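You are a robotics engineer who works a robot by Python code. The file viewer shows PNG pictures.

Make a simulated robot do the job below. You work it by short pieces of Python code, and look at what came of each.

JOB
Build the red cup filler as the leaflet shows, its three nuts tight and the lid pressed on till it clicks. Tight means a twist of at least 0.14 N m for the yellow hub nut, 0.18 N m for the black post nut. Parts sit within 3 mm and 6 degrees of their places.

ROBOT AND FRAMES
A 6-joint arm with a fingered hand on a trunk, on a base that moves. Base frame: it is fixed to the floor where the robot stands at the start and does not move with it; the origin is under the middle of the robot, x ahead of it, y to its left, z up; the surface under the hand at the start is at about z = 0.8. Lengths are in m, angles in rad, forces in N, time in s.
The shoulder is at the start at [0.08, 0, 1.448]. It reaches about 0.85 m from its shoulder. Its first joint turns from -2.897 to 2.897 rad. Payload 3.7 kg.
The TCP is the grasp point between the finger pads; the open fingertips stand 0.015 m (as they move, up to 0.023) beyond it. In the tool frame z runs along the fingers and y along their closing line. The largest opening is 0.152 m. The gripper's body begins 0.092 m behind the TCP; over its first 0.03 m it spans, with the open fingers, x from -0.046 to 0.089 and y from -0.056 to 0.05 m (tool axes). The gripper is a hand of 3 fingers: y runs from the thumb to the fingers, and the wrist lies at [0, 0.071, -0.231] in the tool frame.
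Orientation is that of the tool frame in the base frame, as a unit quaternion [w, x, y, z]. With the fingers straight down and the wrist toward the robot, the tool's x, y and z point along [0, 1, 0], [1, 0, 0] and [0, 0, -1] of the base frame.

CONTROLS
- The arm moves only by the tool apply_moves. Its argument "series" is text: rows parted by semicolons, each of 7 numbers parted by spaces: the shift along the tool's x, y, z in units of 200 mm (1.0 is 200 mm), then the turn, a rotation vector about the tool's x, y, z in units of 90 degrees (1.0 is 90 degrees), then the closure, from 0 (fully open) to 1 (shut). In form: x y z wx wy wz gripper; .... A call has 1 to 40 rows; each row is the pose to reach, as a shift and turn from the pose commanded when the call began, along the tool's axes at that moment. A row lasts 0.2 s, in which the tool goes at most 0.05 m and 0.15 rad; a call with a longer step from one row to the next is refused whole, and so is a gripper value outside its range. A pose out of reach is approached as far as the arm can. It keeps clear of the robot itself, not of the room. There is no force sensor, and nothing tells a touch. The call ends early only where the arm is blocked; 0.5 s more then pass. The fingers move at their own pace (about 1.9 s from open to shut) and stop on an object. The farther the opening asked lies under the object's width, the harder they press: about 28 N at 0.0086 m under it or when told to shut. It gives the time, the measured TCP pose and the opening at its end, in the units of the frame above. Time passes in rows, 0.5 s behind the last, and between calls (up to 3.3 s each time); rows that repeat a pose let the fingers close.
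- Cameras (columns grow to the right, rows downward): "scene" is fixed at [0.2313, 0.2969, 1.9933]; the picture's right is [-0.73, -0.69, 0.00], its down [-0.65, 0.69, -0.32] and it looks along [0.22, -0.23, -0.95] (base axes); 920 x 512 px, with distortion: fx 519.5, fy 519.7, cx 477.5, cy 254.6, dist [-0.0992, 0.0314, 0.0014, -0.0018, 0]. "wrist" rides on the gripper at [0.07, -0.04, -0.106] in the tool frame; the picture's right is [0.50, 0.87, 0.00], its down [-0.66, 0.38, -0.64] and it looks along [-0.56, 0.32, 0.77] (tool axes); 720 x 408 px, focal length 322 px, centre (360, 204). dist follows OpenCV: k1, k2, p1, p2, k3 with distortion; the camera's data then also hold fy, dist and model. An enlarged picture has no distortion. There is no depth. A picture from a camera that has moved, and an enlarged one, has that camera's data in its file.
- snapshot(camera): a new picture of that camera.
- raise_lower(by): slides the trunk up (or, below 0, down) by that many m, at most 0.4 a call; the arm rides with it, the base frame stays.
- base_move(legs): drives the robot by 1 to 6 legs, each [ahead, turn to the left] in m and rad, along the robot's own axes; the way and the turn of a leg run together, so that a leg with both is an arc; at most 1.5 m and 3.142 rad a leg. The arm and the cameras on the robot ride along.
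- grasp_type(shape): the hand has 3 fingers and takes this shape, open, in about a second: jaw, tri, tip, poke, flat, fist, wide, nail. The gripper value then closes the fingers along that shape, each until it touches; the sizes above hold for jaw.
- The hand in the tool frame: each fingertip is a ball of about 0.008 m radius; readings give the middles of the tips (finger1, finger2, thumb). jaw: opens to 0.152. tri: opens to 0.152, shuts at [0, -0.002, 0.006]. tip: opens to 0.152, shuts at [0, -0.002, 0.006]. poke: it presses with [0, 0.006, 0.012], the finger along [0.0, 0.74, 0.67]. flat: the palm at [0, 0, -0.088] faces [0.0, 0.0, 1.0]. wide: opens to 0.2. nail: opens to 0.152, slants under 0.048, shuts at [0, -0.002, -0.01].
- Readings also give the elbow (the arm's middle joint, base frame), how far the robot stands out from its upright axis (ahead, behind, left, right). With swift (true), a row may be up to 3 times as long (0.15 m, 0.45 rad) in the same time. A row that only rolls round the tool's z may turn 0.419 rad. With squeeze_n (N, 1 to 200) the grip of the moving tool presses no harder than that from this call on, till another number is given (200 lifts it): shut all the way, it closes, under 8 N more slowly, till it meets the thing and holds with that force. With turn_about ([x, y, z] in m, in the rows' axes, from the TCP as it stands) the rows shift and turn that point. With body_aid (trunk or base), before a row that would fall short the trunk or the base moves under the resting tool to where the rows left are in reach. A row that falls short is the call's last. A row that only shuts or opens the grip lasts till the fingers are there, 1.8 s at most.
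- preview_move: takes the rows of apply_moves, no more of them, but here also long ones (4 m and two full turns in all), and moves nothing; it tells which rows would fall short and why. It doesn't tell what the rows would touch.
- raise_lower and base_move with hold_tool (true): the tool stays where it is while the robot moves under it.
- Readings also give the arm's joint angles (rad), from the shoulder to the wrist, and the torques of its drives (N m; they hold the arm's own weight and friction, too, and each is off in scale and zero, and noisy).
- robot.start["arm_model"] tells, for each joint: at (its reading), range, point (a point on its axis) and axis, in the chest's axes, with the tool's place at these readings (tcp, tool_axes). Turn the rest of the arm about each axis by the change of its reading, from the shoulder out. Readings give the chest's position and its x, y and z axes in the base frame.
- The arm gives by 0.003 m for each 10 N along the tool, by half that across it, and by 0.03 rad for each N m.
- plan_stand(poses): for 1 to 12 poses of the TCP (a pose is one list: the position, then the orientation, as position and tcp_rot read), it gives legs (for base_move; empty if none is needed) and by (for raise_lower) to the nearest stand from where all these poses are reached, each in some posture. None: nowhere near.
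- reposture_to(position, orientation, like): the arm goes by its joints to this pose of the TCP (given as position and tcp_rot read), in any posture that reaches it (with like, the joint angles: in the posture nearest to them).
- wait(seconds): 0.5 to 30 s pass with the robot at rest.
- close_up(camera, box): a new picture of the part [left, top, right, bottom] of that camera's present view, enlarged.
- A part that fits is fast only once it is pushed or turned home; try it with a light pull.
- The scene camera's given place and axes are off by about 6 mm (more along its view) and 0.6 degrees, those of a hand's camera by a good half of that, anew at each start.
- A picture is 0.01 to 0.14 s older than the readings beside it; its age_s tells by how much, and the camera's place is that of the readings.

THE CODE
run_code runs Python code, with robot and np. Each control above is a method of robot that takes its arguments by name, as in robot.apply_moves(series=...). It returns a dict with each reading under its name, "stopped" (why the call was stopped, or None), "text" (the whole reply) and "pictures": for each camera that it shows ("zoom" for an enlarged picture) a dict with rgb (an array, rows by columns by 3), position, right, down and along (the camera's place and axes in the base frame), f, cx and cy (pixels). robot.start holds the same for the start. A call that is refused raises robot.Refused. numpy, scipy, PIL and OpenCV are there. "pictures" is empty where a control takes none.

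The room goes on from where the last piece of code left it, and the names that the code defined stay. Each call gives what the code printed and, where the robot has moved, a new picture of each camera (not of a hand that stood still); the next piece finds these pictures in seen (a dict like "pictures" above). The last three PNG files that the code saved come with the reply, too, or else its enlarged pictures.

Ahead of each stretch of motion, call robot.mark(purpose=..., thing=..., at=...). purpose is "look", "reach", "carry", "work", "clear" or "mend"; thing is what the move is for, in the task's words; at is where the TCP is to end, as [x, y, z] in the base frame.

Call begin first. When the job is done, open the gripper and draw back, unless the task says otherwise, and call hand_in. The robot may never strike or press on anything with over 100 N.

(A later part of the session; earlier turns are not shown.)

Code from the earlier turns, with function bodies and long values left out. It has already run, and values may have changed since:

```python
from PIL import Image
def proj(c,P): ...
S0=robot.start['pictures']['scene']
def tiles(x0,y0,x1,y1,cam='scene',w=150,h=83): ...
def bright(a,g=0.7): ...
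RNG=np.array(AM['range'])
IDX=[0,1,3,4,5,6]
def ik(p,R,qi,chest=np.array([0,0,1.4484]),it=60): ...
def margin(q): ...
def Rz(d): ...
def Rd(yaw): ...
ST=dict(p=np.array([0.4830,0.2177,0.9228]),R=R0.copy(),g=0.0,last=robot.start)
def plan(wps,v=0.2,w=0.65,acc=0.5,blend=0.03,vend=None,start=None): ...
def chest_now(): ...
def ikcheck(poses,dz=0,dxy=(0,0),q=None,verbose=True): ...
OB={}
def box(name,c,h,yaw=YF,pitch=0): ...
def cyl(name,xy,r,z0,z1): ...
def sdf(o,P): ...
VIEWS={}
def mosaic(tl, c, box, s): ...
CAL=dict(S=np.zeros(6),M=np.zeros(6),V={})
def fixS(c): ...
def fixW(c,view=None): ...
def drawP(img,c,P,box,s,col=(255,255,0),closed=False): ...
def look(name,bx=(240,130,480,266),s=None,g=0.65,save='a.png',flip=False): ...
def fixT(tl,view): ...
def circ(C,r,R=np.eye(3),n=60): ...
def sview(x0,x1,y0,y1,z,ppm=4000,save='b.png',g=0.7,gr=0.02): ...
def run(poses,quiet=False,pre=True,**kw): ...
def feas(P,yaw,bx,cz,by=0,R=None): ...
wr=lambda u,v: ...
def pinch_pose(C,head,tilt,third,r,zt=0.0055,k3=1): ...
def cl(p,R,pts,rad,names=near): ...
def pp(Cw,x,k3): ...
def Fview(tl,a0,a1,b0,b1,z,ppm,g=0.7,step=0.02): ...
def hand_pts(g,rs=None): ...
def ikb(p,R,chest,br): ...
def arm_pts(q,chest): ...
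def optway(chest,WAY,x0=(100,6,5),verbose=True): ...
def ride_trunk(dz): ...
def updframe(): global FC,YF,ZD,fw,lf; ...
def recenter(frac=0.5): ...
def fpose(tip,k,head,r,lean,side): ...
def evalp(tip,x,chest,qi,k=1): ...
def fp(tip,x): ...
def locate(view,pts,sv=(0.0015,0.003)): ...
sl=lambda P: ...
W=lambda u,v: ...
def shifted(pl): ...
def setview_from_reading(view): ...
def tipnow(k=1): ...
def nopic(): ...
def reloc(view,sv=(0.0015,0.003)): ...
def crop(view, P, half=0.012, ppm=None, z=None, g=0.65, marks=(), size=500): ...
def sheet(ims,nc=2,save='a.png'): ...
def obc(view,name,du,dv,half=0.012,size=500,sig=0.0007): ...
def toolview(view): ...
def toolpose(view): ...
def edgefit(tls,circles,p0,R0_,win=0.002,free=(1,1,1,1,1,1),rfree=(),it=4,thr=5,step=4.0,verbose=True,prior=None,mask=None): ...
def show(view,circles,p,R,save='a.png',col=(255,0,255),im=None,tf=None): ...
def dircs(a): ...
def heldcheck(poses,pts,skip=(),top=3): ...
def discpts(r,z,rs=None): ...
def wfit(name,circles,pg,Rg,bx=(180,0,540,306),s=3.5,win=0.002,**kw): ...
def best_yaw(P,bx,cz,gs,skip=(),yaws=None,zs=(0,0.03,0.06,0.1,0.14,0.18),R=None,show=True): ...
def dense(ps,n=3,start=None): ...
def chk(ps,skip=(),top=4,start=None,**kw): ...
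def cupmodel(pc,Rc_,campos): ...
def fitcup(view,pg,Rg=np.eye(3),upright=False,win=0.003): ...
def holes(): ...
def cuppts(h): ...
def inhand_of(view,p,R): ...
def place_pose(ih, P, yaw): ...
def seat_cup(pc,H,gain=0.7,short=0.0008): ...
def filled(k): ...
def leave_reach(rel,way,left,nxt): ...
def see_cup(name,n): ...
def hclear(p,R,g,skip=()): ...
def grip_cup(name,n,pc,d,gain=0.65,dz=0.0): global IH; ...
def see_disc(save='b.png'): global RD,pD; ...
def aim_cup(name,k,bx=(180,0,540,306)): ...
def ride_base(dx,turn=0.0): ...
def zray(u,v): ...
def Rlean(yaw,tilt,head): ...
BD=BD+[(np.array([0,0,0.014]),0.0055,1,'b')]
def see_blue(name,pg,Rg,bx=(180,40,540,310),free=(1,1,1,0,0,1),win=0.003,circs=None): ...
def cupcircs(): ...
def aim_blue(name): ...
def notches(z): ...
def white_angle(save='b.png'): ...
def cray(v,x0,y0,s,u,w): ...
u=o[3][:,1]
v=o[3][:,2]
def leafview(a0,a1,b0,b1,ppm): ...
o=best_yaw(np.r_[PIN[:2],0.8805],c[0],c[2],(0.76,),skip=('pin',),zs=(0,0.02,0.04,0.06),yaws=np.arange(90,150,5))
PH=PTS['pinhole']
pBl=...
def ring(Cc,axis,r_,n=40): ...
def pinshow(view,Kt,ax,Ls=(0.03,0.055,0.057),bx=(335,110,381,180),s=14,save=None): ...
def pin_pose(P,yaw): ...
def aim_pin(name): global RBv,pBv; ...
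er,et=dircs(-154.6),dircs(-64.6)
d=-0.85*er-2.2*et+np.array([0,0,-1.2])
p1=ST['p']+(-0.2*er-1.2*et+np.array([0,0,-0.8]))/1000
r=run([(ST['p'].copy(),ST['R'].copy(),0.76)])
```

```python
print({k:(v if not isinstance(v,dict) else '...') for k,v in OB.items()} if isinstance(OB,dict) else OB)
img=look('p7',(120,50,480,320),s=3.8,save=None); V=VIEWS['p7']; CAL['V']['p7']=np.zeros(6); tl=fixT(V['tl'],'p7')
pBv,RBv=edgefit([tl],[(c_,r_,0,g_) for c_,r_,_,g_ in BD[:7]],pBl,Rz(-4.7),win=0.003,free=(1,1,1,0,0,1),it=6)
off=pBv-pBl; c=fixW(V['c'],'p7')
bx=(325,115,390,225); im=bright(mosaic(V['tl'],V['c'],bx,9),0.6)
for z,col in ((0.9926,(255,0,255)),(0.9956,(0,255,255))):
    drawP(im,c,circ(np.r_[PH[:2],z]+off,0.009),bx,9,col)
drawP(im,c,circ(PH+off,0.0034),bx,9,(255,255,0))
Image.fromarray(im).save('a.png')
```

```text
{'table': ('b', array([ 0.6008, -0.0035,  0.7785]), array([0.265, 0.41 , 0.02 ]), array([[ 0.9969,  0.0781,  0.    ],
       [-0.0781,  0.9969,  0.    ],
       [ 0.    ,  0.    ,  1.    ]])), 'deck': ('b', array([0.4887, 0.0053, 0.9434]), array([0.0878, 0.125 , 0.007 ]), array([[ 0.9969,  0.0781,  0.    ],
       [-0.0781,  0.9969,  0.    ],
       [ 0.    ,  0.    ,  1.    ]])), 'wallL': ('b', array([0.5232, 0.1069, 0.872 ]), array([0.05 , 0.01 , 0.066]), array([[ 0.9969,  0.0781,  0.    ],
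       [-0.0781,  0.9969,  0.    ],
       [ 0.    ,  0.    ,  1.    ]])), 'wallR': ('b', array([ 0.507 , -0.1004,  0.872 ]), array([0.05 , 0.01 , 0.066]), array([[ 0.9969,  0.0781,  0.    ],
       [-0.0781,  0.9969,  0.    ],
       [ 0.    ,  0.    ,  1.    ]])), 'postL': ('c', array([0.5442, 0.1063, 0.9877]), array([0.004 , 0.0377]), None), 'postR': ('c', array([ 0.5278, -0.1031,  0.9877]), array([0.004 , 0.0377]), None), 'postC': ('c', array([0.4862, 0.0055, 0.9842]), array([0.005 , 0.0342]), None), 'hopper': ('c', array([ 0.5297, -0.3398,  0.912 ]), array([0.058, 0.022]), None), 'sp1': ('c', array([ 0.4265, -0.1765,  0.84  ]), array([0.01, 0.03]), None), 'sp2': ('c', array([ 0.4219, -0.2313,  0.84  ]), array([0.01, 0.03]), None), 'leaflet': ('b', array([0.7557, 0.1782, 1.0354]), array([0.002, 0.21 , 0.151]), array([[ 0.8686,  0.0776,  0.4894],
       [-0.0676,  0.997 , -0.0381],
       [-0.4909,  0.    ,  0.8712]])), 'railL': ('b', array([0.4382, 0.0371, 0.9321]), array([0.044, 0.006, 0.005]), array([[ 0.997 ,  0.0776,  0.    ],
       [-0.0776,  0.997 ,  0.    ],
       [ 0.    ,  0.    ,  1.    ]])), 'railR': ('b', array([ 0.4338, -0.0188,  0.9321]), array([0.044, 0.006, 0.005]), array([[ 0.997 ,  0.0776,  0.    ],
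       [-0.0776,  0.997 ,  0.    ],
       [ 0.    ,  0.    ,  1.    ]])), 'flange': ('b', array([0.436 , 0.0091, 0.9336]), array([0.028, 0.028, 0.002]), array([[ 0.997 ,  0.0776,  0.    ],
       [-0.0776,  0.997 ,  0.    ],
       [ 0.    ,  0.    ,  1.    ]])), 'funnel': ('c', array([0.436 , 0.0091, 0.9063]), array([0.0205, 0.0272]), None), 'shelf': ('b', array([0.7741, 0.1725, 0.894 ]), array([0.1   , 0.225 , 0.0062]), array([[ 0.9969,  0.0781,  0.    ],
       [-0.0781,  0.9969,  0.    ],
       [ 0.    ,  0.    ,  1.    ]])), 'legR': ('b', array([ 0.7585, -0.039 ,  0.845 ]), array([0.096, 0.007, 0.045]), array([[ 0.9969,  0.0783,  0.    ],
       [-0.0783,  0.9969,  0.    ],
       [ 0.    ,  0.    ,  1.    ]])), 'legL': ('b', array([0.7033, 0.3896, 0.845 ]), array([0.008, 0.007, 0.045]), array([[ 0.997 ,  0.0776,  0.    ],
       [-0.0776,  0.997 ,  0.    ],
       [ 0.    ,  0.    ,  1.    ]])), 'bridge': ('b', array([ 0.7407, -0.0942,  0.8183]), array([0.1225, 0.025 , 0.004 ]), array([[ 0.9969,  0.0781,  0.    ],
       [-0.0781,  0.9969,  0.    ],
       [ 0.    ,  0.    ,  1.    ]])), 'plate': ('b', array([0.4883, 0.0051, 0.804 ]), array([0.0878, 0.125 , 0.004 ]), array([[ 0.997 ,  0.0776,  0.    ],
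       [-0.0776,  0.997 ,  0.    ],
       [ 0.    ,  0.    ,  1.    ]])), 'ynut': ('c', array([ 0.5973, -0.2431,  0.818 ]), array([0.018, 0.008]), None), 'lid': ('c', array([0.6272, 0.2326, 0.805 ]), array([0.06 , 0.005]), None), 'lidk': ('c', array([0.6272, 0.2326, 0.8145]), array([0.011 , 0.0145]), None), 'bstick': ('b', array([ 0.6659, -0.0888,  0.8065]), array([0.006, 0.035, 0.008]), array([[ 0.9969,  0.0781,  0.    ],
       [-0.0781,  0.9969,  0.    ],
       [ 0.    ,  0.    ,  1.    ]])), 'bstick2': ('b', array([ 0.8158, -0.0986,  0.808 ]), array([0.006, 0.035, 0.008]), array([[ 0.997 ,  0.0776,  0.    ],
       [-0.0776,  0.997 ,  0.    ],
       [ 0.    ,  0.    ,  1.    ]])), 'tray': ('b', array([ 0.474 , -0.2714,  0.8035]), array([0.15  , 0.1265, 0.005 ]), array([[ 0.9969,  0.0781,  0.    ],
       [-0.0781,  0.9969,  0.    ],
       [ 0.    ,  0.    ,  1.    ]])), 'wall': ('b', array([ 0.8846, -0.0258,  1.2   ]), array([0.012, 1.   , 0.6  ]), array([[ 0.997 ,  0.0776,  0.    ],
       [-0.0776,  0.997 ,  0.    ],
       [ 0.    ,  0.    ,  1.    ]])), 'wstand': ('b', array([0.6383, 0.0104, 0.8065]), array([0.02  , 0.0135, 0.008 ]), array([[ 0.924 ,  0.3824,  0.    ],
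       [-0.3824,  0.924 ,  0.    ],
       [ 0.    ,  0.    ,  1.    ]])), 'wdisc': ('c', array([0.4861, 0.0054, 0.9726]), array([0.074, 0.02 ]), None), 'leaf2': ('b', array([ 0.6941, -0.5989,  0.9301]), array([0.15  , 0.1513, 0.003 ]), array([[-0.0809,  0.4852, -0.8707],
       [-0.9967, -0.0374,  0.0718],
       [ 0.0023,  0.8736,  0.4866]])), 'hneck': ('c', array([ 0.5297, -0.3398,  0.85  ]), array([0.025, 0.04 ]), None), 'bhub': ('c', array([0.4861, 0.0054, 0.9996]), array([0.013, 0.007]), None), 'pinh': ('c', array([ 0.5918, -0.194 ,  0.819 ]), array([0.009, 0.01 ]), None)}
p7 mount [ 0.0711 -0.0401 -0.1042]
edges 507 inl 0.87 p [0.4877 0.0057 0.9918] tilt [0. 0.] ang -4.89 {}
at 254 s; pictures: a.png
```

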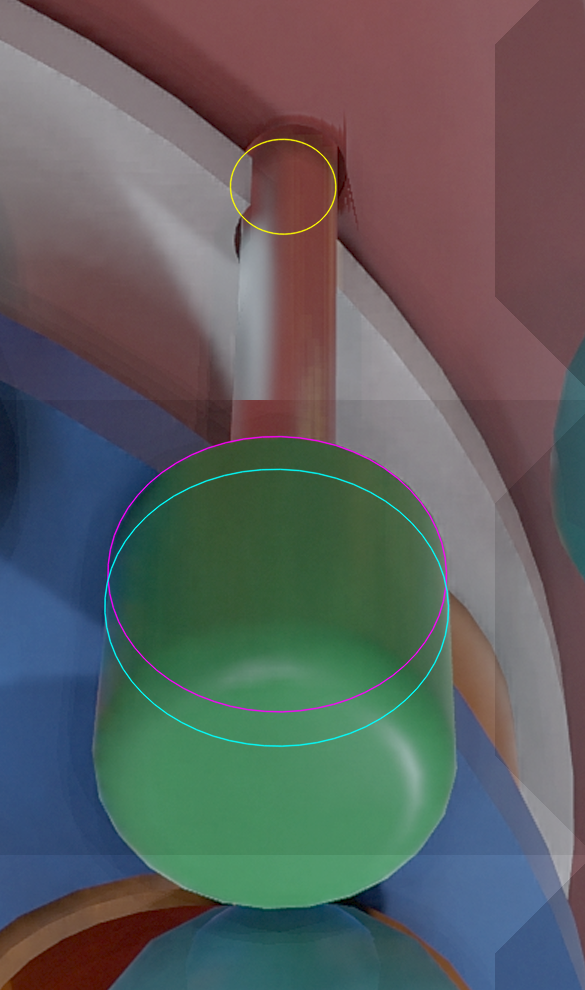

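```python
def yaw_range(P,bx,cz,by=0,y0=None,step=3,mg=0.06):
    az=np.degrees(np.arctan2(P[1]-by,P[0]-bx)); res=None
    for yy in ([y0] if y0 is not None else az+np.array([130,110,150,90,170])):
        ok,q0=feas(P,yy,bx,cz,by)
        if ok: break
    else: return None
    out=[]
    for s in (-1,1):
        q=q0.copy(); y=yy; why='end'
        for k in range(130):
            q2,e=ik(np.array(P,float),Rd(y+s*step),q,chest=np.array([bx,by,cz]),it=15)
            if e>5e-4: why='ik';break
            if margin(q2)<mg:
                why='J%d'%(1+min(IDX,key=lambda i:min(q2[i]-RNG[i,0],RNG[i,1]-q2[i])));break
            if q2[1]<-0.28: why='self';break
            if np.abs(q2-q).max()>0.35: why='sing';break
            q=q2;y+=s*step
        out+= [round(y),why]
    return out
for nm,P in (('hub',(0.486,0.005,1.03)),('L',(0.544,0.106,1.04)),('R',(0.528,-0.103,1.04))):
    for cz in (1.474,1.42,1.36,1.30):
        print(nm,cz,[ (bx,yaw_range(P,bx,cz)) for bx in (-0.1,-0.04,0.03,0.11,0.18)])
```

```text
hub 1.474 [(-0.1, [76, 'J6', 169, 'J7']), (-0.04, [95, 'J6', 170, 'J7']), (0.03, [107, 'J6', 167, 'J7']), (0.11, [116, 'J6', 170, 'J7']), (0.18, [122, 'J6', 146, 'self'])]
hub 1.42 [(-0.1, [94, 'J6', 166, 'J7']), (-0.04, [110, 'J6', 167, 'J7']), (0.03, [125, 'J6', 167, 'J7']), (0.11, [136, 'J6', 166, 'J7']), (0.18, None)]
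hub 1.36 [(-0.1, [109, 'J6', 166, 'J7']), (-0.04, [131, 'J6', 164, 'J7']), (0.03, None), (0.11, None), (0.18, None)]
hub 1.3 [(-0.1, [127, 'J6', 163, 'J7']), (-0.04, None), (0.03, None), (0.11, None), (0.18, None)]
L 1.474 [(-0.1, [106, 'ik', 178, 'J7']), (-0.04, [86, 'J6', 179, 'J7']), (0.03, [109, 'J6', 181, 'J7']), (0.11, [126, 'J6', 183, 'J7']), (0.18, [137, 'J6', 188, 'J7'])]
L 1.42 [(-0.1, [94, 'ik', 178, 'J7']), (-0.04, [104, 'J6', 179, 'J7']), (0.03, [124, 'J6', 178, 'J7']), (0.11, [144, 'J6', 180, 'J7']), (0.18, [160, 'J6', 184, 'J7'])]
L 1.36 [(-0.1, [82, 'ik', 178, 'J7']), (-0.04, [119, 'J6', 176, 'J7']), (0.03, [142, 'J6', 142, 'J6']), (0.11, None), (0.18, None)]
L 1.3 [(-0.1, [106, 'J6', 175, 'J7']), (-0.04, [140, 'J6', 173, 'J7']), (0.03, None), (0.11, None), (0.18, None)]
R 1.474 [(-0.1, [73, 'ik', 157, 'J7']), (-0.04, [72, 'J6', 156, 'J7']), (0.03, [85, 'J6', 154, 'J7']), (0.11, [95, 'J6', 149, 'J7']), (0.18, [99, 'J6', 147, 'J7'])]
R 1.42 [(-0.1, [58, 'ik', 157, 'J7']), (-0.04, [87, 'J6', 156, 'J7']), (0.03, [100, 'J6', 151, 'J7']), (0.11, [113, 'J6', 146, 'J7']), (0.18, [122, 'J6', 143, 'J7'])]
R 1.36 [(-0.1, [79, 'J6', 154, 'J7']), (-0.04, [102, 'J6', 153, 'J7']), (0.03, [126, 'J6', 147, 'J7']), (0.11, None), (0.18, None)]
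R 1.3 [(-0.1, [97, 'J6', 154, 'J7']), (-0.04, [120, 'J6', 120, 'J6']), (0.03, None), (0.11, None), (0.18, None)]
at 254 s; pictures: none, as the robot has not moved
```

```python
OB['pin']=cyl(PH[0],PH[1],0.9926,1.012,0.009) if False else OB.get('pin')
OB.pop('pin',None)
for bx in (-0.14,-0.12,-0.10,-0.08,-0.06): print(bx,yaw_range((0.486,0.005,1.03),bx,1.474),yaw_range((0.486,0.005,1.02),bx,1.474))
for bx in (-0.1,-0.08,-0.05):
  for cz in (1.33,1.28,1.22):
    print(bx,cz); best_yaw((0.5967,-0.2425,0.827),bx,cz,(0.62,),skip=('ynut','tray','table'),zs=(0,))
im=leafview(0.0,-0.30,0.0,-0.30,1000) if False else None
print(o,u,v)
```

```text
-0.14 [76, 'ik', 169, 'J7'] [79, 'ik', 169, 'J7']
-0.12 [58, 'ik', 169, 'J7'] [61, 'ik', 169, 'J7']
-0.1 [76, 'J6', 169, 'J7'] [70, 'J6', 169, 'J7']
-0.08 [86, 'J6', 170, 'J7'] [80, 'J6', 170, 'J7']
-0.06 [89, 'J6', 170, 'J7'] [86, 'J6', 170, 'J7']
-0.1 1.33
   
-0.1 1.28
   
-0.1 1.22
   
-0.08 1.33
   
-0.08 1.28
   
-0.08 1.22
   130 -4 hopper:cam | 135 -4 hopper:cam | 140 -5 pinh:f1.0 | 145 -8 pinh:f1.0 | 150 -9 pinh:f1.0
-0.05 1.33
   
-0.05 1.28
   120 -4 hopper:cam | 125 -4 hopper:cam | 130 -4 hopper:cam | 135 -4 hopper:cam | 140 -5 pinh:f1.0 | 145 -8 pinh:f1.0
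-0.05 1.22
   100 -4 hopper:cam | 105 -4 hopper:cam | 110 -4 hopper:cam | 115 -4 hopper:cam | 120 -4 hopper:cam | 125 -4 hopper:cam | 130 -4 hopper:cam | 135 -4 hopper:cam | 140 -5 pinh:f1.0 | 145 -8 pinh:f1.0
[(np.int64(100), np.float64(0.035441886226119226), 'deck:palm', np.float64(0.3906027420818445)), (np.int64(105), np.float64(0.03551129932085721), 'deck:palm', np.float64(0.5082114293614814)), (np.int64(110), np.float64(0.035898411708889064), 'deck:palm', np.float64(0.5880335069327626)), (np.int64(115), np.float64(0.03556284216700367), 'deck:palm', np.float64(0.649956202064827)), (np.int64(120), np.float64(0.035430216001215556), 'deck:palm', np.float64(0.7000315838078481)), (np.int64(125), np.float64(0.03561730483729661), 'deck:palm', np.float64(0.6246296223203078)), (np.int64(130), np.float64(0.03502508626532405), 'deck:f1.2', np.float64(0.5183776993742795)), (np.int64(135), np.float64(0.030236133737836176), 'deck:f1.2', np.float64(0.40820257922687286)), (np.int64(140), np.float64(0.02549328808183467), 'deck:f1.2', np.float64(0.2941479107508447)), (np.int64(145), np.float64(0.02086036547627342), 'deck:f1.2', np.float64(0.17665011279248155))] [0.0776 0.997  0.    ] [ 0.4894 -0.0381  0.8712]
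at 254 s; pictures: none, as the robot has not moved
```

```python
cyl('pin',PH[:2],0.009,0.9926,1.012)
print(list(VIEWS.keys()))
for n in ('h1','p0','p1'): print(n,VIEWS[n]['bx'],VIEWS[n]['pose'][0])
Image.fromarray(VIEWS['h1']['img']).save('a.png')
Image.fromarray(VIEWS['p0']['img']).save('b.png')
TS,img=sview(0.32,0.68,-0.43,-0.13,0.82,ppm=3200,save='c.png',gr=0)
```

```text
['w1', 'w2', 'w3', 'w4', 'w5', 'w5b', 'w6', 'w7', 'w8', 'w9', 'w10', 'w11', 'w12', 'w13', 'w14', 'w15', 'w16', 'w17', 'w18', 'w19', 'w20', 'w21', 'w22', 'w23', 'w24', 'w25', 'w26', 'w27', 'w28', 'w29', 'w30', 'w31', 'w32', 'w33', 'w34', 'w34b', 'w35', 'w36', 'w37', 'w38', 'w39', 'w40', 'w41', 'w42', 'c0a', 'c0b', 'c0c', 'c0d', 'c1a', 'c1b', 'c1c', 'c1d', 'c2a', 'c2b', 'c2c', 'c2d', 'c3o', 'c3a', 'c3b', 'c3m', 'c3c', 'c3d', 'c3e', 'h1', 'c4o', 'c4a', 'c4w', 'c4b', 'c4m', 'c4c', 'c4d', 'c4e', 'c5o', 'c5a', 'c5b', 'c5m', 'c5c', 'c5d', 'c5e', 'b0', 'b1', 'b2', 'b3', 'b4', 'b5', 'b6', 'b7', 'b8', 'b9', 'b10', 'p0', 'p1', 'p2', 'p3', 'p3b', 'p4', 'p5', 'p6', 'p7']
h1 (0, 0, 720, 408) [ 0.544  -0.3531  1.0572]
p0 (240, 60, 480, 250) [ 0.5918 -0.194   0.881 ]
p1 (240, 60, 480, 250) [ 0.5929 -0.193   0.8825]
at 254 s; pictures: a.png, b.png, c.png
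```

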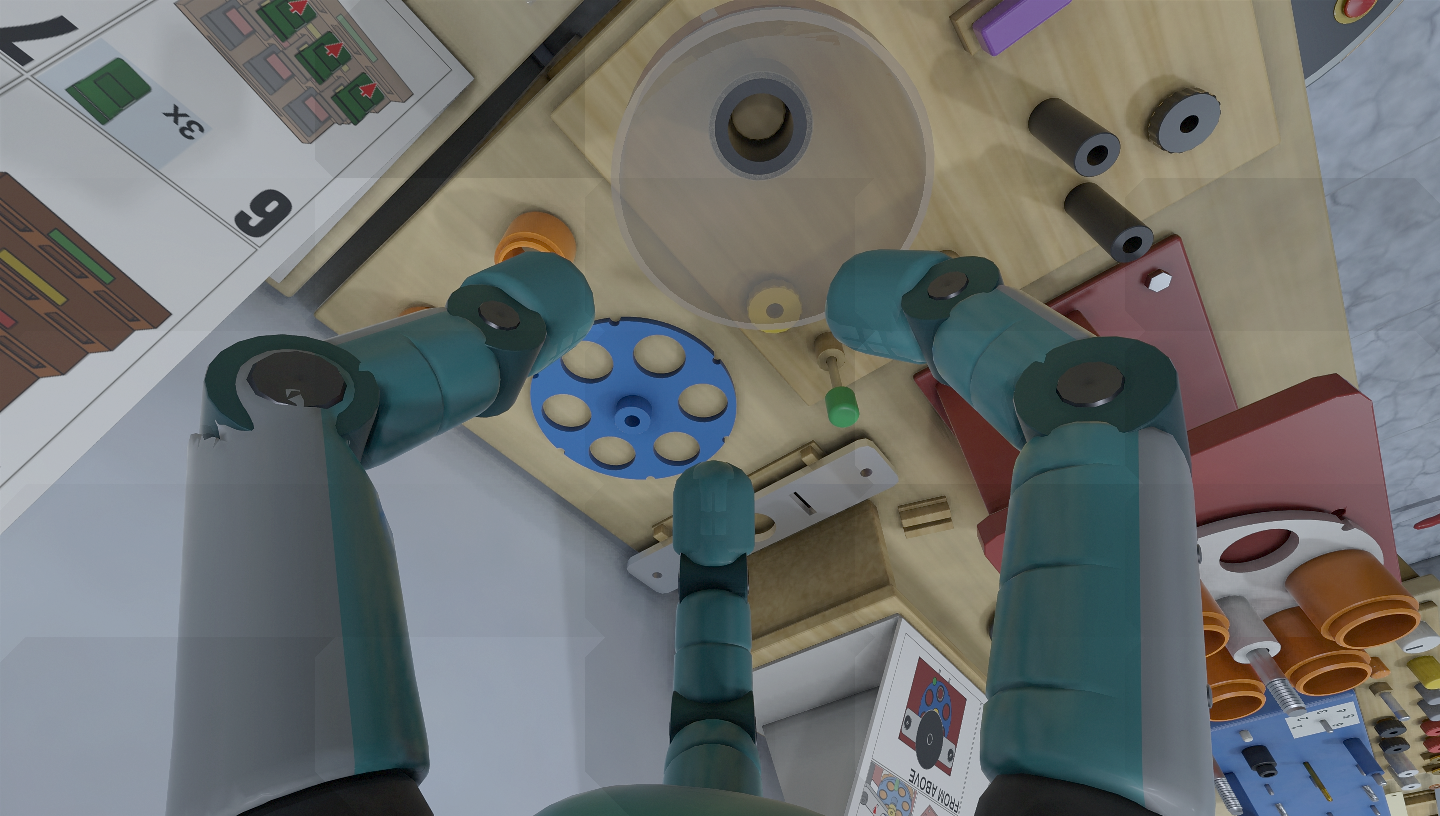

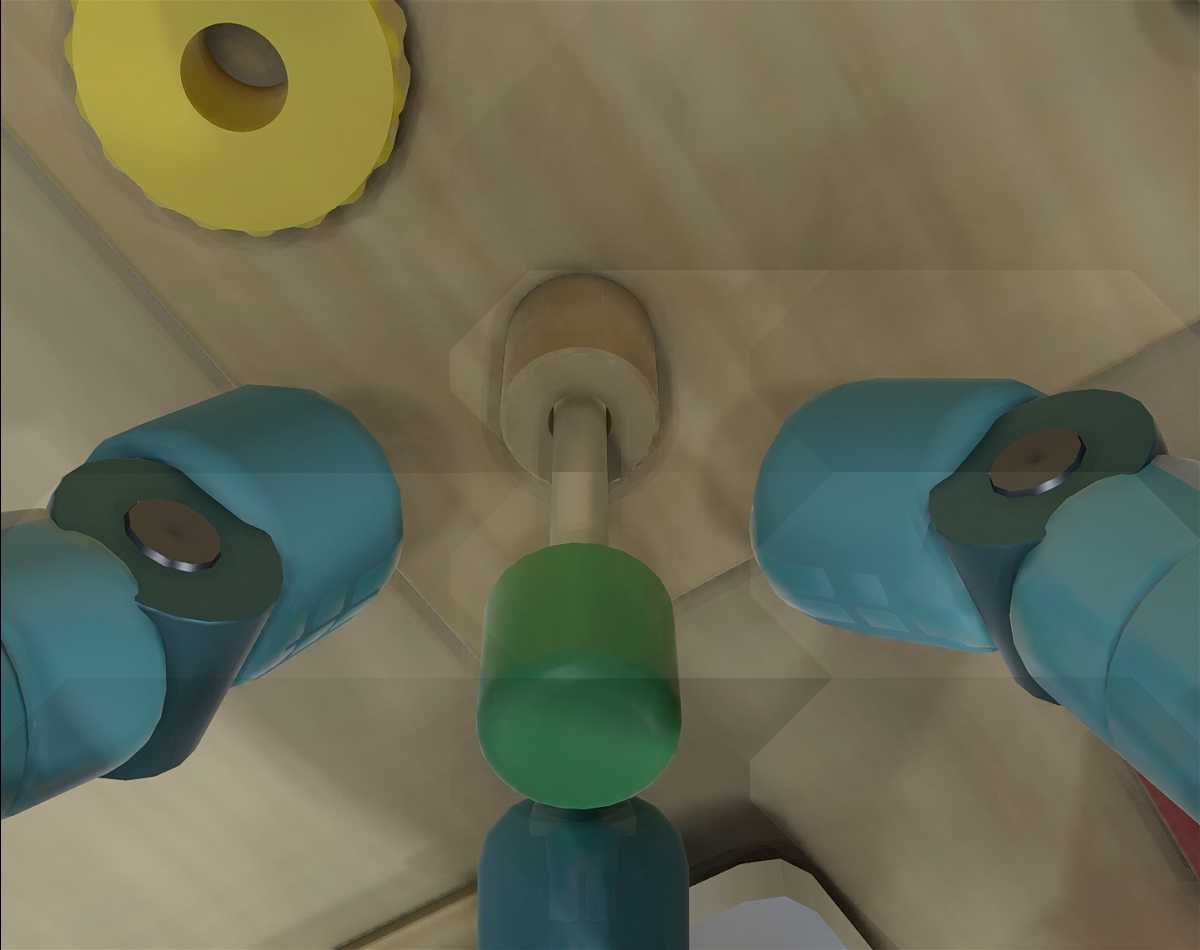

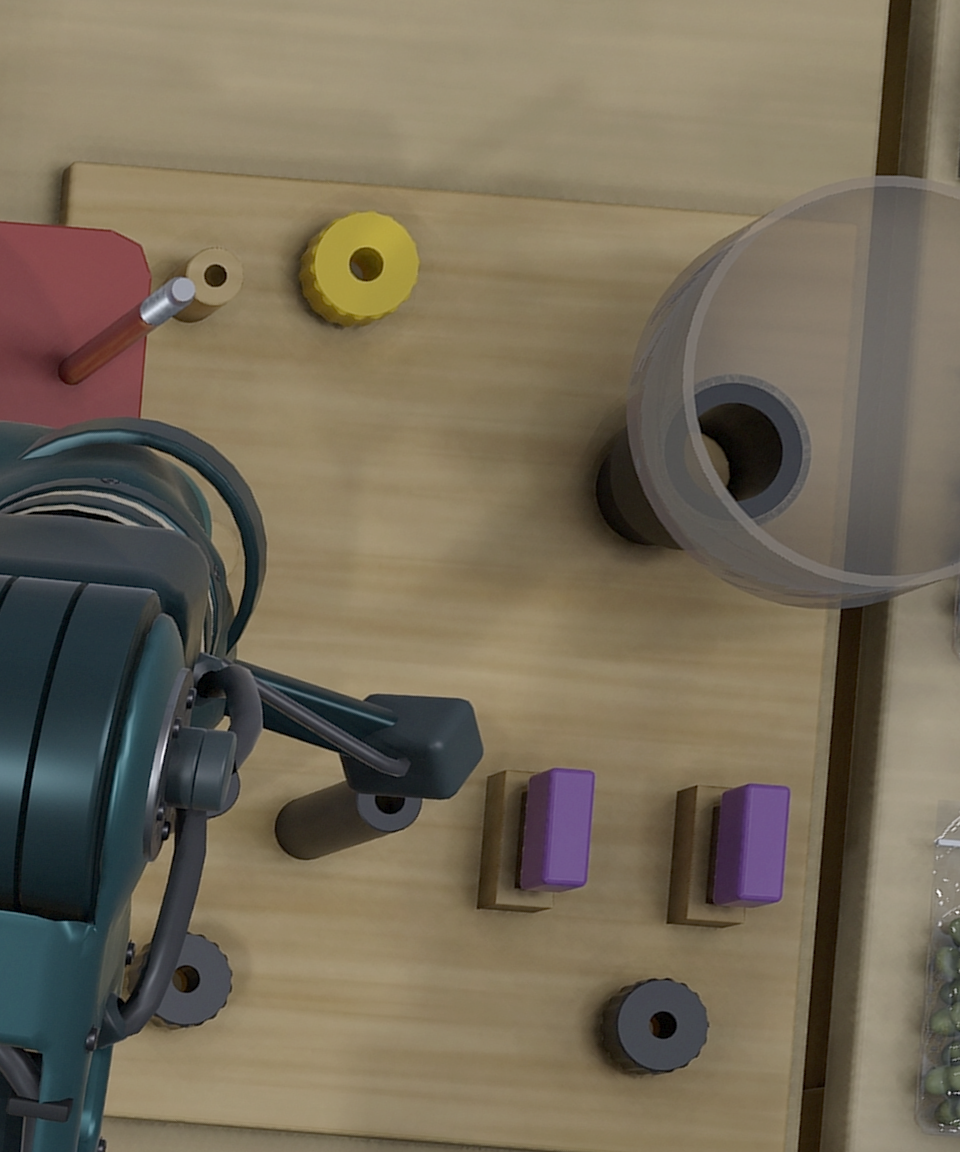

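```python
def sshow(circles,P0,half=60,s=9,save=None,lines=(),g=0.7,cols=None):
    cS=fixS(S0); uv=proj(cS,P0); bx=(int(uv[0]-half),int(uv[1]-half),int(uv[0]+half),int(uv[1]+half))
    tl=tiles(bx[0],bx[1],max(bx[2],bx[0]+150),max(bx[3],bx[1]+83))
    im=bright(mosaic(tl,S0,bx,s),g)
    for i,(C,r_) in enumerate(circles): drawP(im,cS,circ(np.array(C),r_),bx,s,(255,0,255) if cols is None else cols[i])
    for L in lines: drawP(im,cS,np.array(L),bx,s,(0,255,255))
    if save: Image.fromarray(im).save(save)
    return im
HP=np.array([0.5297,-0.3398,0])
prof=[(0.809,0.017),(0.86,0.021),(0.90,0.0575),(0.933,0.0575)]
cs=[(HP+[0,0,z],r_) for z,r_ in prof]
im=sshow(cs,HP+[0,0,0.88],half=40,s=12,save='a.png')
V=VIEWS['h1']; bx=(290,0,490,180); im=bright(mosaic(V['tl'],V['c'],bx,6),0.65); c=fixW(V['c'],'h1')
for C,r_ in cs: drawP(im,c,circ(C,r_),bx,6,(255,0,255))
Image.fromarray(im).save('b.png')
```

```text
at 254 s; pictures: a.png, b.png
```

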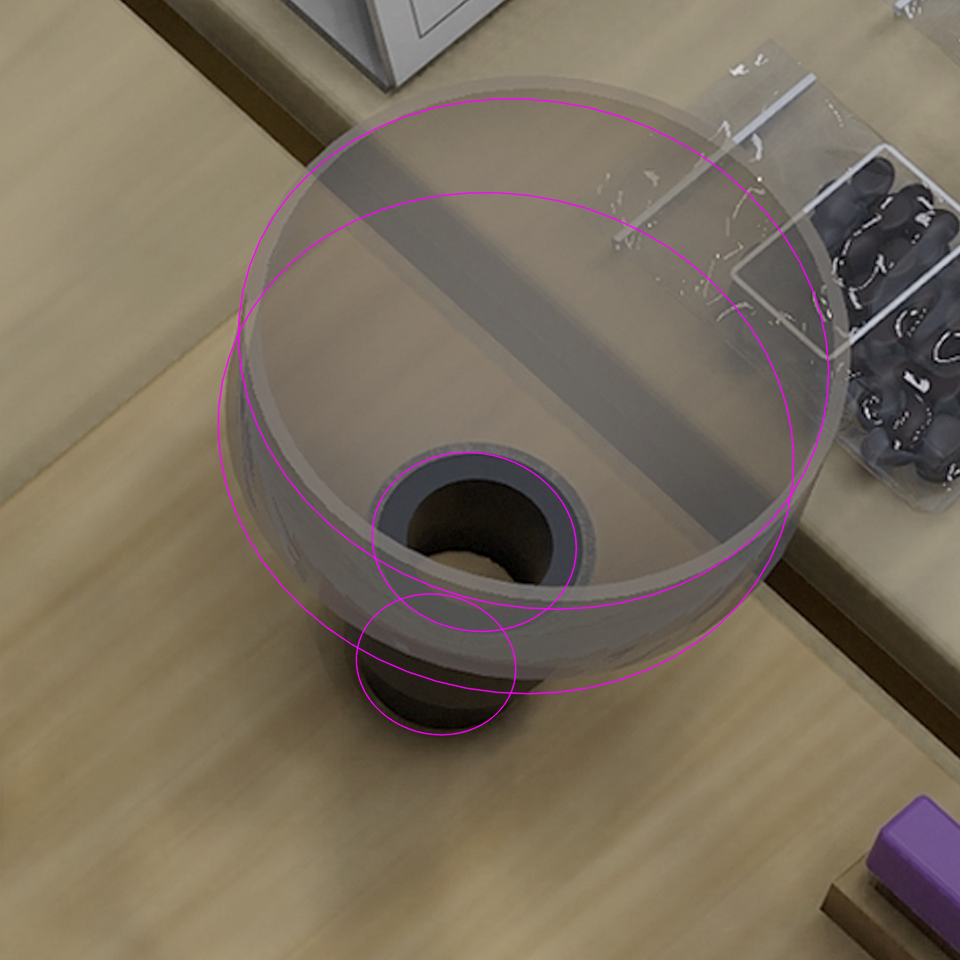

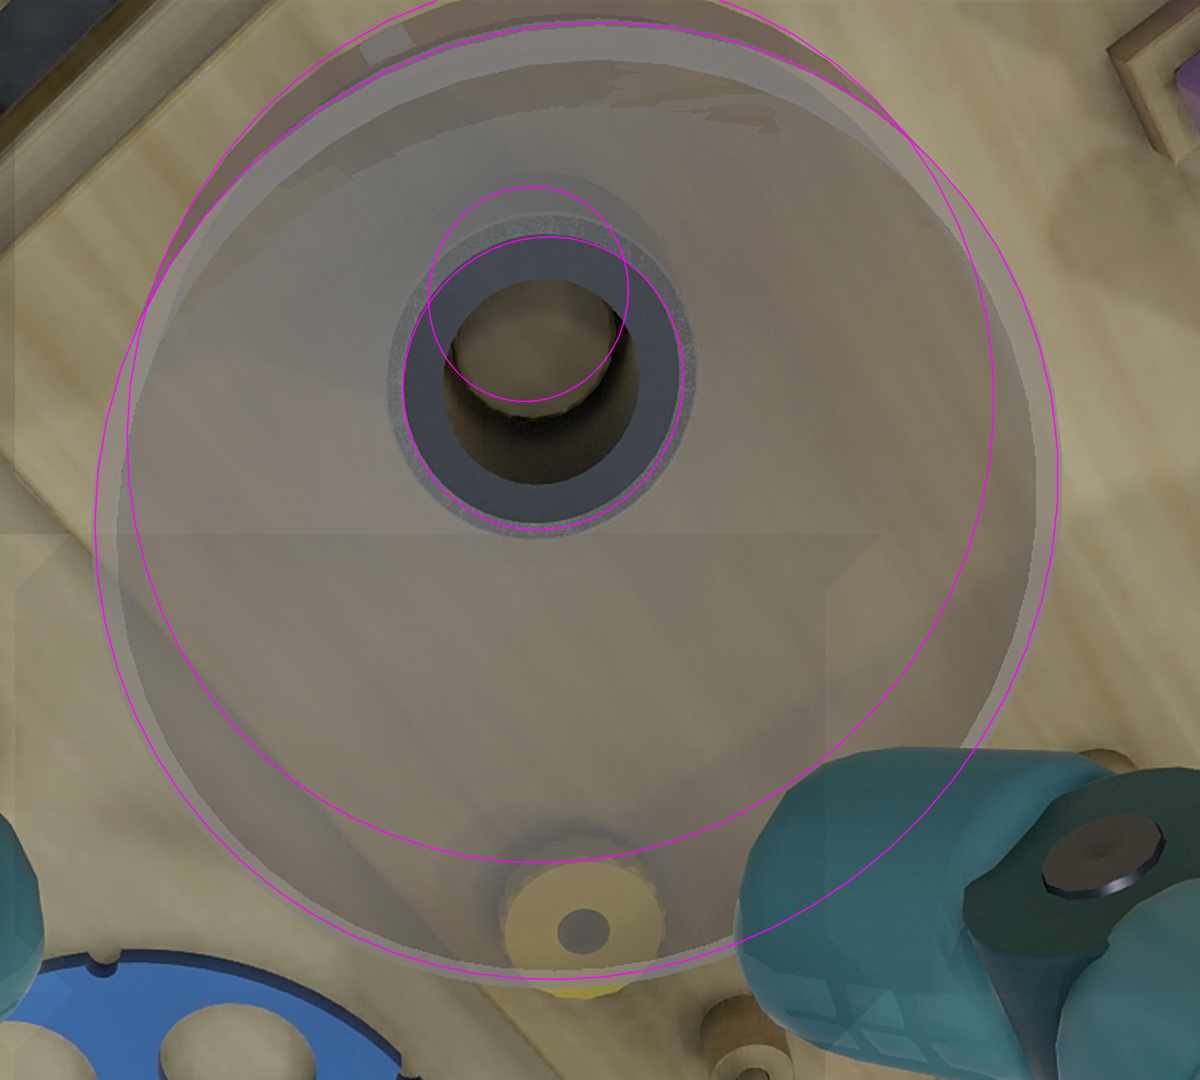

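```python
print(CAL['V'].get('h1'), CAL['S'])
TSh,img=sview(0.45,0.63,-0.50,-0.27,0.88,ppm=3000,save=None,gr=0)
tS=fixT(TSh,'S'); tW=fixT(VIEWS['h1']['tl'],'h1')
ph,_=edgefit([tS,tW],[((0,0,0),0.0565,0,'o')],(0.5297,-0.340,0.938),np.eye(3),win=0.002,free=(1,1,1,0,0,0),rfree=('o',),it=6,thr=2)
pn,_=edgefit([tS,tW],[((0,0,0),0.0145,0,'i')],(0.5297,-0.340,0.863),np.eye(3),win=0.002,free=(1,1,1,0,0,0),rfree=('i',),it=6,thr=3)
cs=[(ph,0.0565),(pn,0.0145),(np.r_[ph[:2],0.809],0.017)]
im=sshow(cs,HP+[0,0,0.88],half=40,s=12,save='a.png')
V=VIEWS['h1']; bx=(290,0,490,180); im=bright(mosaic(V['tl'],V['c'],bx,6),0.65); c=fixW(V['c'],'h1')
for C,r_ in cs: drawP(im,c,circ(C,r_),bx,6,(255,0,255))
Image.fromarray(im).save('b.png')
```

```text
None [ 0.0002 -0.0071  0.0191  0.0038 -0.0103  0.0014]
edges 475 inl 0.71 p [ 0.5295 -0.3401  0.9364] tilt [0. 0.] ang 0.00 {'o': np.float64(0.76)}
edges 158 inl 0.73 p [ 0.5289 -0.3413  0.8637] tilt [0. 0.] ang 0.00 {'i': np.float64(0.02)}
at 254 s; pictures: a.png, b.png
```

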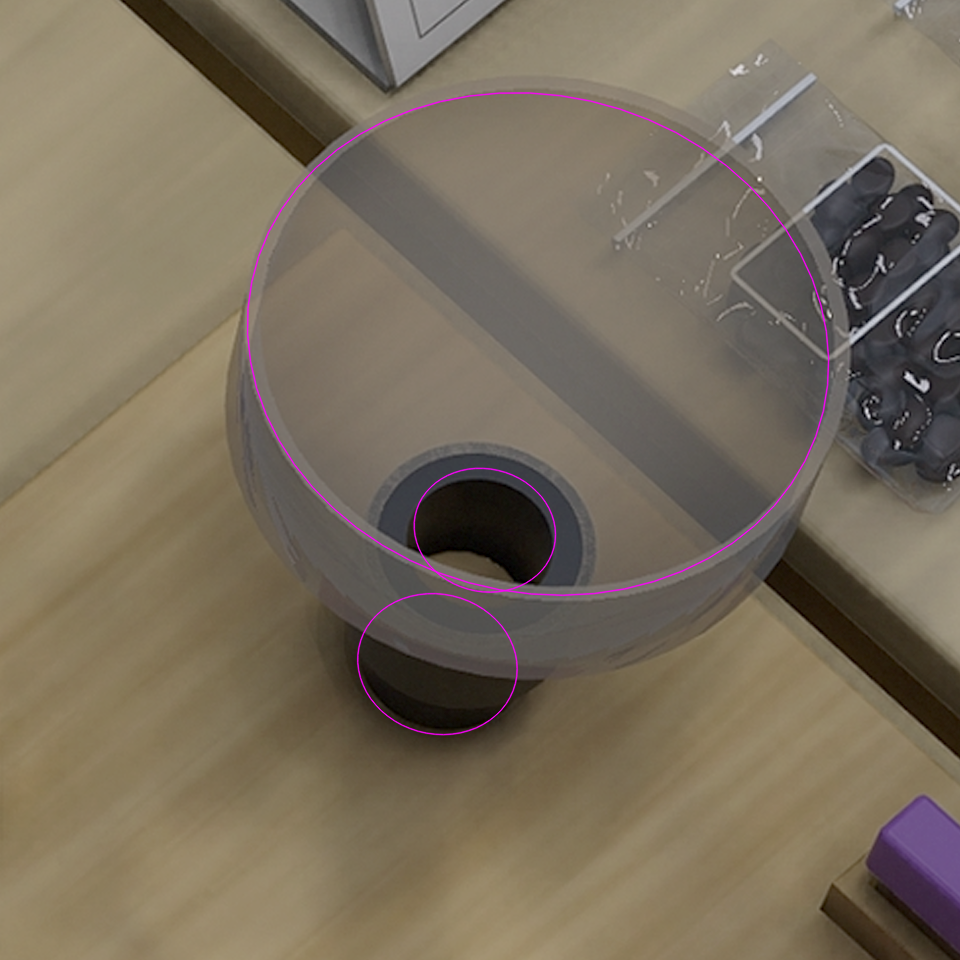

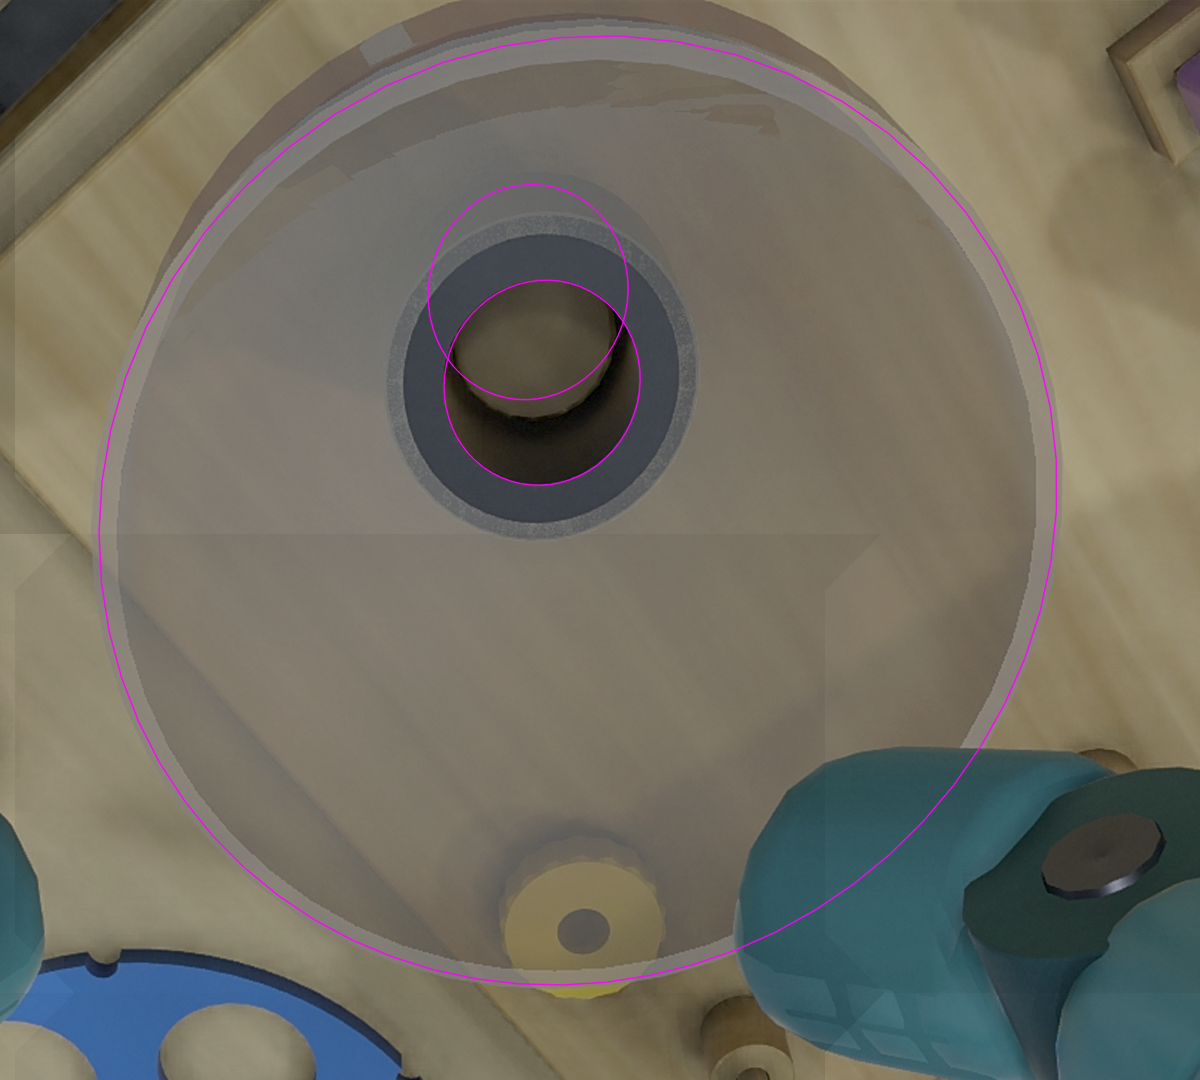

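```python
HP=np.array([0.530,-0.3405,0])
cyl('hopper',HP[:2],0.060,0.897,0.939); cyl('hcone1',HP[:2],0.052,0.885,0.897); cyl('hcone2',HP[:2],0.040,0.872,0.885); cyl('hneck',HP[:2],0.028,0.809,0.872)
cyl('bn1',(0.374,-0.187),0.017,0.809,0.825); cyl('bn2',(0.36,-0.336),0.017,0.809,0.825)
box('br1',(0.420,-0.292,0.835),(0.022,0.011,0.026)); box('br2',(0.415,-0.352,0.835),(0.022,0.011,0.026))
PY=np.array([0.5967,-0.2425,0.827])
def yscan(P,bx,cz,g,skip,yaws=np.arange(-60,200,5),by=0):
    out=[]
    az=np.degrees(np.arctan2(P[1],P[0]-bx))
    for y in yaws:
        rel=(y-az+180)%360-180
        best=None
        for q0 in ([-np.radians(az),0.3,0,1.4,-0.5,-1.4,-np.radians(rel)-0.2],[-np.radians(az),0.6,0,0.9,-0.6*np.sign(rel),-1.8,-np.radians(rel)]):
            q,e=ik(np.array(P,float),Rd(y),q0,chest=np.array([bx,by,cz]),it=30)
            if e<5e-4 and margin(q)>0.04 and q[3]>0.25 and q[1]>-0.28: best=q;break
        if best is None: continue
        pts,rad,nm=hand_pts(g); A,ra=arm_pts(best,[bx,by,cz]); PP=np.r_[pts@Rd(y).T+P,A]; rr=np.r_[rad,ra]; nm=nm+['forearm']*8
        w=min((lambda d:(d.min(),n+':'+nm[d.argmin()]))(sdf(o_,PP)-rr) for n,o_ in OB.items() if n not in skip)
        out.append('%d %.0f %s'%(y,w[0]*1000,w[1]))
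    print((bx,cz),' | '.join(out))
for bx,cz in ((0.03,1.40),(0.03,1.36),(0.03,1.30),(0.11,1.474),(0.11,1.42),(0.15,1.474),(0.18,1.474),(0.22,1.474)): yscan(PY,bx,cz,0.68,('ynut','tray','table'))
```

```text
(0.03, 1.4) 105 -9 hopper:cam | 110 -9 hopper:cam | 115 -9 hopper:cam | 120 -9 hopper:cam | 125 -9 hopper:cam | 130 -9 hopper:cam | 135 -9 hopper:cam | 140 -9 hopper:cam | 145 -9 hopper:cam | 160 -8 pinh:f1.0 | 165 -7 pinh:f1.0 | 170 -4 pinh:f1.0 | 175 -1 pinh:f1.0 | 180 -1 hopper:f0.2 | 185 0 hopper:f0.2 | 190 1 hopper:f0.2 | 195 3 hopper:f0.2
(0.03, 1.36) 85 -9 hopper:cam | 90 -9 hopper:cam | 95 -9 hopper:cam | 100 -9 hopper:cam | 105 -9 hopper:cam | 110 -9 hopper:cam | 115 -9 hopper:cam | 120 -9 hopper:cam | 125 -9 hopper:cam | 130 -9 hopper:cam | 135 -9 hopper:cam | 140 -9 hopper:cam | 145 -9 hopper:cam | 165 -7 pinh:f1.0 | 170 -4 pinh:f1.0 | 175 -1 pinh:f1.0 | 180 -1 hopper:f0.2 | 185 0 hopper:f0.2 | 190 1 hopper:f0.2 | 195 3 hopper:f0.2
(0.03, 1.3) 60 -1 hopper:f2.2 | 65 0 hopper:f2.2 | 70 1 hopper:f2.2 | 75 2 hopper:cam | 80 -5 hopper:cam | 85 -9 hopper:cam | 90 -9 hopper:cam | 95 -9 hopper:cam | 100 -9 hopper:cam | 105 -9 hopper:cam | 110 -9 hopper:cam | 115 -9 hopper:cam | 120 -9 hopper:cam | 125 -9 hopper:cam | 130 -9 hopper:cam | 135 -9 hopper:cam | 140 -9 hopper:cam | 145 -9 hopper:cam | 165 -7 pinh:f1.0 | 170 -4 pinh:f1.0 | 175 -1 pinh:f1.0 | 180 -1 hopper:f0.2 | 185 0 hopper:f0.2 | 190 1 hopper:f0.2 | 195 3 hopper:f0.2
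(0.11, 1.474) 90 -9 hopper:cam | 95 -9 hopper:cam | 100 -9 hopper:cam | 105 -9 hopper:cam | 110 -9 hopper:cam | 115 -9 hopper:cam | 120 -9 hopper:cam | 125 -9 hopper:cam | 130 -9 hopper:cam | 135 -9 hopper:cam | 140 -9 hopper:cam | 155 -8 pinh:f1.0 | 160 -8 pinh:f1.0 | 165 -7 pinh:f1.0 | 170 -4 pinh:f1.0 | 175 -1 pinh:f1.0 | 180 -1 hopper:f0.2 | 185 0 hopper:f0.2 | 190 1 hopper:f0.2 | 195 3 hopper:f0.2
(0.11, 1.42) 55 -1 pinh:f0.0 | 60 -1 hopper:f2.2 | 65 0 hopper:f2.2 | 70 1 hopper:f2.2 | 75 2 hopper:cam | 80 -5 hopper:cam | 85 -9 hopper:cam | 90 -9 hopper:cam | 95 -9 hopper:cam | 100 -9 hopper:cam | 105 -9 hopper:cam | 110 -9 hopper:cam | 115 -9 hopper:cam | 120 -9 hopper:cam | 125 -9 hopper:cam | 130 -9 hopper:cam | 135 -9 hopper:cam | 140 -9 hopper:cam | 160 -8 pinh:f1.0 | 165 -7 pinh:f1.0 | 170 -4 pinh:f1.0 | 175 -1 pinh:f1.0 | 180 -1 hopper:f0.2 | 185 0 hopper:f0.2 | 190 1 hopper:f0.2 | 195 3 hopper:f0.2
(0.15, 1.474) 60 -1 hopper:f2.2 | 65 0 hopper:f2.2 | 70 1 hopper:f2.2 | 75 2 hopper:cam | 80 -5 hopper:cam | 85 -9 hopper:cam | 90 -9 hopper:cam | 95 -9 hopper:cam | 100 -9 hopper:cam | 105 -9 hopper:cam | 110 -9 hopper:cam | 115 -9 hopper:cam | 120 -9 hopper:cam | 125 -9 hopper:cam | 130 -9 hopper:cam | 135 -9 hopper:cam | 140 -9 hopper:cam | 155 -8 pinh:f1.0 | 160 -8 pinh:f1.0 | 165 -7 pinh:f1.0 | 170 -4 pinh:f1.0 | 175 -1 pinh:f1.0 | 180 -1 hopper:f0.2 | 185 0 hopper:f0.2 | 190 1 hopper:f0.2 | 195 3 hopper:f0.2
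(0.18, 1.474) 40 -8 pinh:f0.0 | 45 -7 pinh:f0.0 | 50 -4 pinh:f0.0 | 55 -1 pinh:f0.0 | 60 -1 hopper:f2.2 | 65 0 hopper:f2.2 | 70 1 hopper:f2.2 | 75 2 hopper:cam | 80 -5 hopper:cam | 85 -9 hopper:cam | 90 -9 hopper:cam | 95 -9 hopper:cam | 100 -9 hopper:cam | 105 -9 hopper:cam | 110 -9 hopper:cam | 115 -9 hopper:cam | 120 -9 hopper:cam | 125 -9 hopper:cam | 130 -9 hopper:cam | 135 -9 hopper:cam | 150 -8 pinh:f1.0 | 155 -8 pinh:f1.0 | 160 -8 pinh:f1.0 | 165 -7 pinh:f1.0 | 170 -4 pinh:f1.0 | 175 -1 pinh:f1.0 | 180 -1 hopper:f0.2 | 185 0 hopper:f0.2 | 190 1 hopper:f0.2 | 195 3 hopper:f0.2
(0.22, 1.474) 0 9 hopper:palm | 5 7 pinh:f0.0 | 10 3 pinh:f0.0 | 15 -0 pinh:f0.0 | 20 -3 pinh:f0.0 | 25 -6 pinh:f0.0 | 30 -8 pinh:f0.0 | 35 -8 pinh:f0.0 | 40 -8 pinh:f0.0 | 45 -7 pinh:f0.0 | 50 -4 pinh:f0.0 | 55 -1 pinh:f0.0 | 60 -1 hopper:f2.2 | 65 0 hopper:f2.2 | 70 1 hopper:f2.2 | 75 2 hopper:cam | 80 -5 hopper:cam | 85 -9 hopper:cam | 90 -9 hopper:cam | 95 -9 hopper:cam | 100 -9 hopper:cam | 105 -9 hopper:cam | 110 -9 hopper:cam | 115 -9 hopper:cam | 120 -9 hopper:cam | 125 -9 hopper:cam | 130 -9 hopper:cam | 135 -9 hopper:cam | 150 -8 pinh:f1.0 | 155 -8 pinh:f1.0 | 160 -8 pinh:f1.0 | 165 -7 pinh:f1.0 | 170 -4 pinh:f1.0 | 175 -1 pinh:f1.0 | 180 -1 hopper:f0.2 | 185 0 hopper:f0.2 | 190 1 hopper:f0.2 | 195 3 hopper:f0.2
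at 254 s; pictures: none, as the robot has not moved
```

```python
for bx,cz in ((0.03,1.34),(0.03,1.32)): yscan(PY,bx,cz,0.68,('ynut','tray','table'),yaws=np.arange(200,270,5))
```

```text
(0.03, 1.34) 200 5 hopper:f0.2 | 205 8 hopper:palm | 210 8 hopper:palm | 215 8 hopper:palm | 220 7 hopper:palm | 225 7 hopper:palm | 230 7 hopper:palm
(0.03, 1.32) 200 5 hopper:f0.2 | 205 8 hopper:palm | 210 8 hopper:palm | 215 8 hopper:palm | 220 7 hopper:palm | 225 7 hopper:palm | 230 7 hopper:palm | 235 8 hopper:palm | 240 7 hopper:palm
at 254 s; pictures: none, as the robot has not moved
```

```python
def roll_way(p_mid0,p_end,y0,y1,L0,zb,g0,g1,n=9,pull=0.0,head=None):
    wps=[]
    for t in np.linspace(0,1,n+1)[1:]:
        y=y0+(y1-y0)*t; s=min(1,t*1.6); s=s*(2-s)
        p=p_mid0+(p_end-p_mid0)*np.array([s,s,t]); b=np.sin(np.pi*t)
        az=np.degrees(np.arctan2(p[1],p[0]-chest_now()[0][0]))
        p=p+[0,0,zb*b]-pull*b*dircs(az)
        wps.append((p,Rlean(y,L0*b**1.5,az+180),g0+(g1-g0)*t))
    return wps
def quiet_ik(ps,**kw):
    qs,e=ikcheck(ps,verbose=False,**kw); return e,min(margin(q) for q in qs),np.abs(np.diff(qs,axis=0)).max(),qs[:,3].min()
PYa=np.array([0.603,-0.233,1.02])
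up=(ST['p']+[0,0,0.06],None,0.76)
for L0 in (10,15,20,25,30):
    for pull in (0,0.03):
        ps=plan([up]+roll_way(up[0],PYa,132,-138,L0,0.04,0.76,0.68,pull=pull),v=0.2,w=0.68)
        print(L0,pull,len(ps),np.round(quiet_ik(ps),3))
```

```text
10 0 39 [ 0.    -0.274  0.162  0.53 ]
10 0.03 39 [ 0.    -0.398  0.174  0.844]
15 0 39 [ 0.    -0.285  0.159  0.747]
15 0.03 39 [ 0.    -0.393  0.171  0.919]
20 0 39 [ 0.    -0.278  0.156  0.853]
20 0.03 39 [ 0.    -0.375  0.169  0.956]
25 0 39 [ 0.    -0.258  0.153  0.904]
25 0.03 39 [ 0.    -0.343  0.165  0.98 ]
30 0 40 [ 0.    -0.224  0.146  0.938]
30 0.03 40 [ 0.    -0.304  0.155  0.98 ]
at 254 s; pictures: none, as the robot has not moved
```

```python
ps=plan([up]+roll_way(up[0],PYa,132,-138,20,0.04,0.76,0.68),v=0.2,w=0.68)
qs,e=ikcheck(ps)
for p_,q in list(zip(ps,qs))[::3]: print(p_[0].round(3),q[IDX].round(2))
```

```text
rows 39 ik err 0.0000 margin -0.28 end q [ 0.57  0.74  0.98  0.67 -1.52  1.88] max dq 0.16
[ 0.422 -0.026  1.023] [-0.09 -0.02  2.2  -0.55 -1.7  -2.41]
[ 0.447 -0.055  1.072] [-0.02  0.15  2.21 -0.64 -1.88 -2.4 ]
[ 0.49  -0.104  1.078] [ 0.09  0.3   2.01 -0.75 -1.94 -2.14]
[ 0.525 -0.144  1.083] [ 0.17  0.43  1.81 -0.81 -2.01 -1.82]
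[ 0.553 -0.176  1.086] [ 0.24  0.54  1.62 -0.76 -2.11 -1.46]
[ 0.575 -0.201  1.087] [ 0.31  0.65  1.43 -0.62 -2.21 -1.05]
[ 0.591 -0.22   1.085] [ 0.38  0.75  1.26 -0.37 -2.27 -0.6 ]
[ 0.6   -0.23   1.081] [ 0.44  0.81  1.11 -0.07 -2.28 -0.13]
[ 0.603 -0.233  1.073] [ 0.49  0.86  0.99  0.23 -2.23  0.32]
[ 0.603 -0.233  1.063] [ 0.53  0.87  0.9   0.47 -2.11  0.73]
[ 0.603 -0.233  1.051] [ 0.56  0.87  0.86  0.63 -1.95  1.1 ]
[ 0.603 -0.233  1.037] [ 0.58  0.83  0.87  0.7  -1.76  1.45]
[ 0.603 -0.233  1.024] [ 0.58  0.76  0.96  0.69 -1.57  1.79]
at 254 s; pictures: none, as the robot has not moved
```

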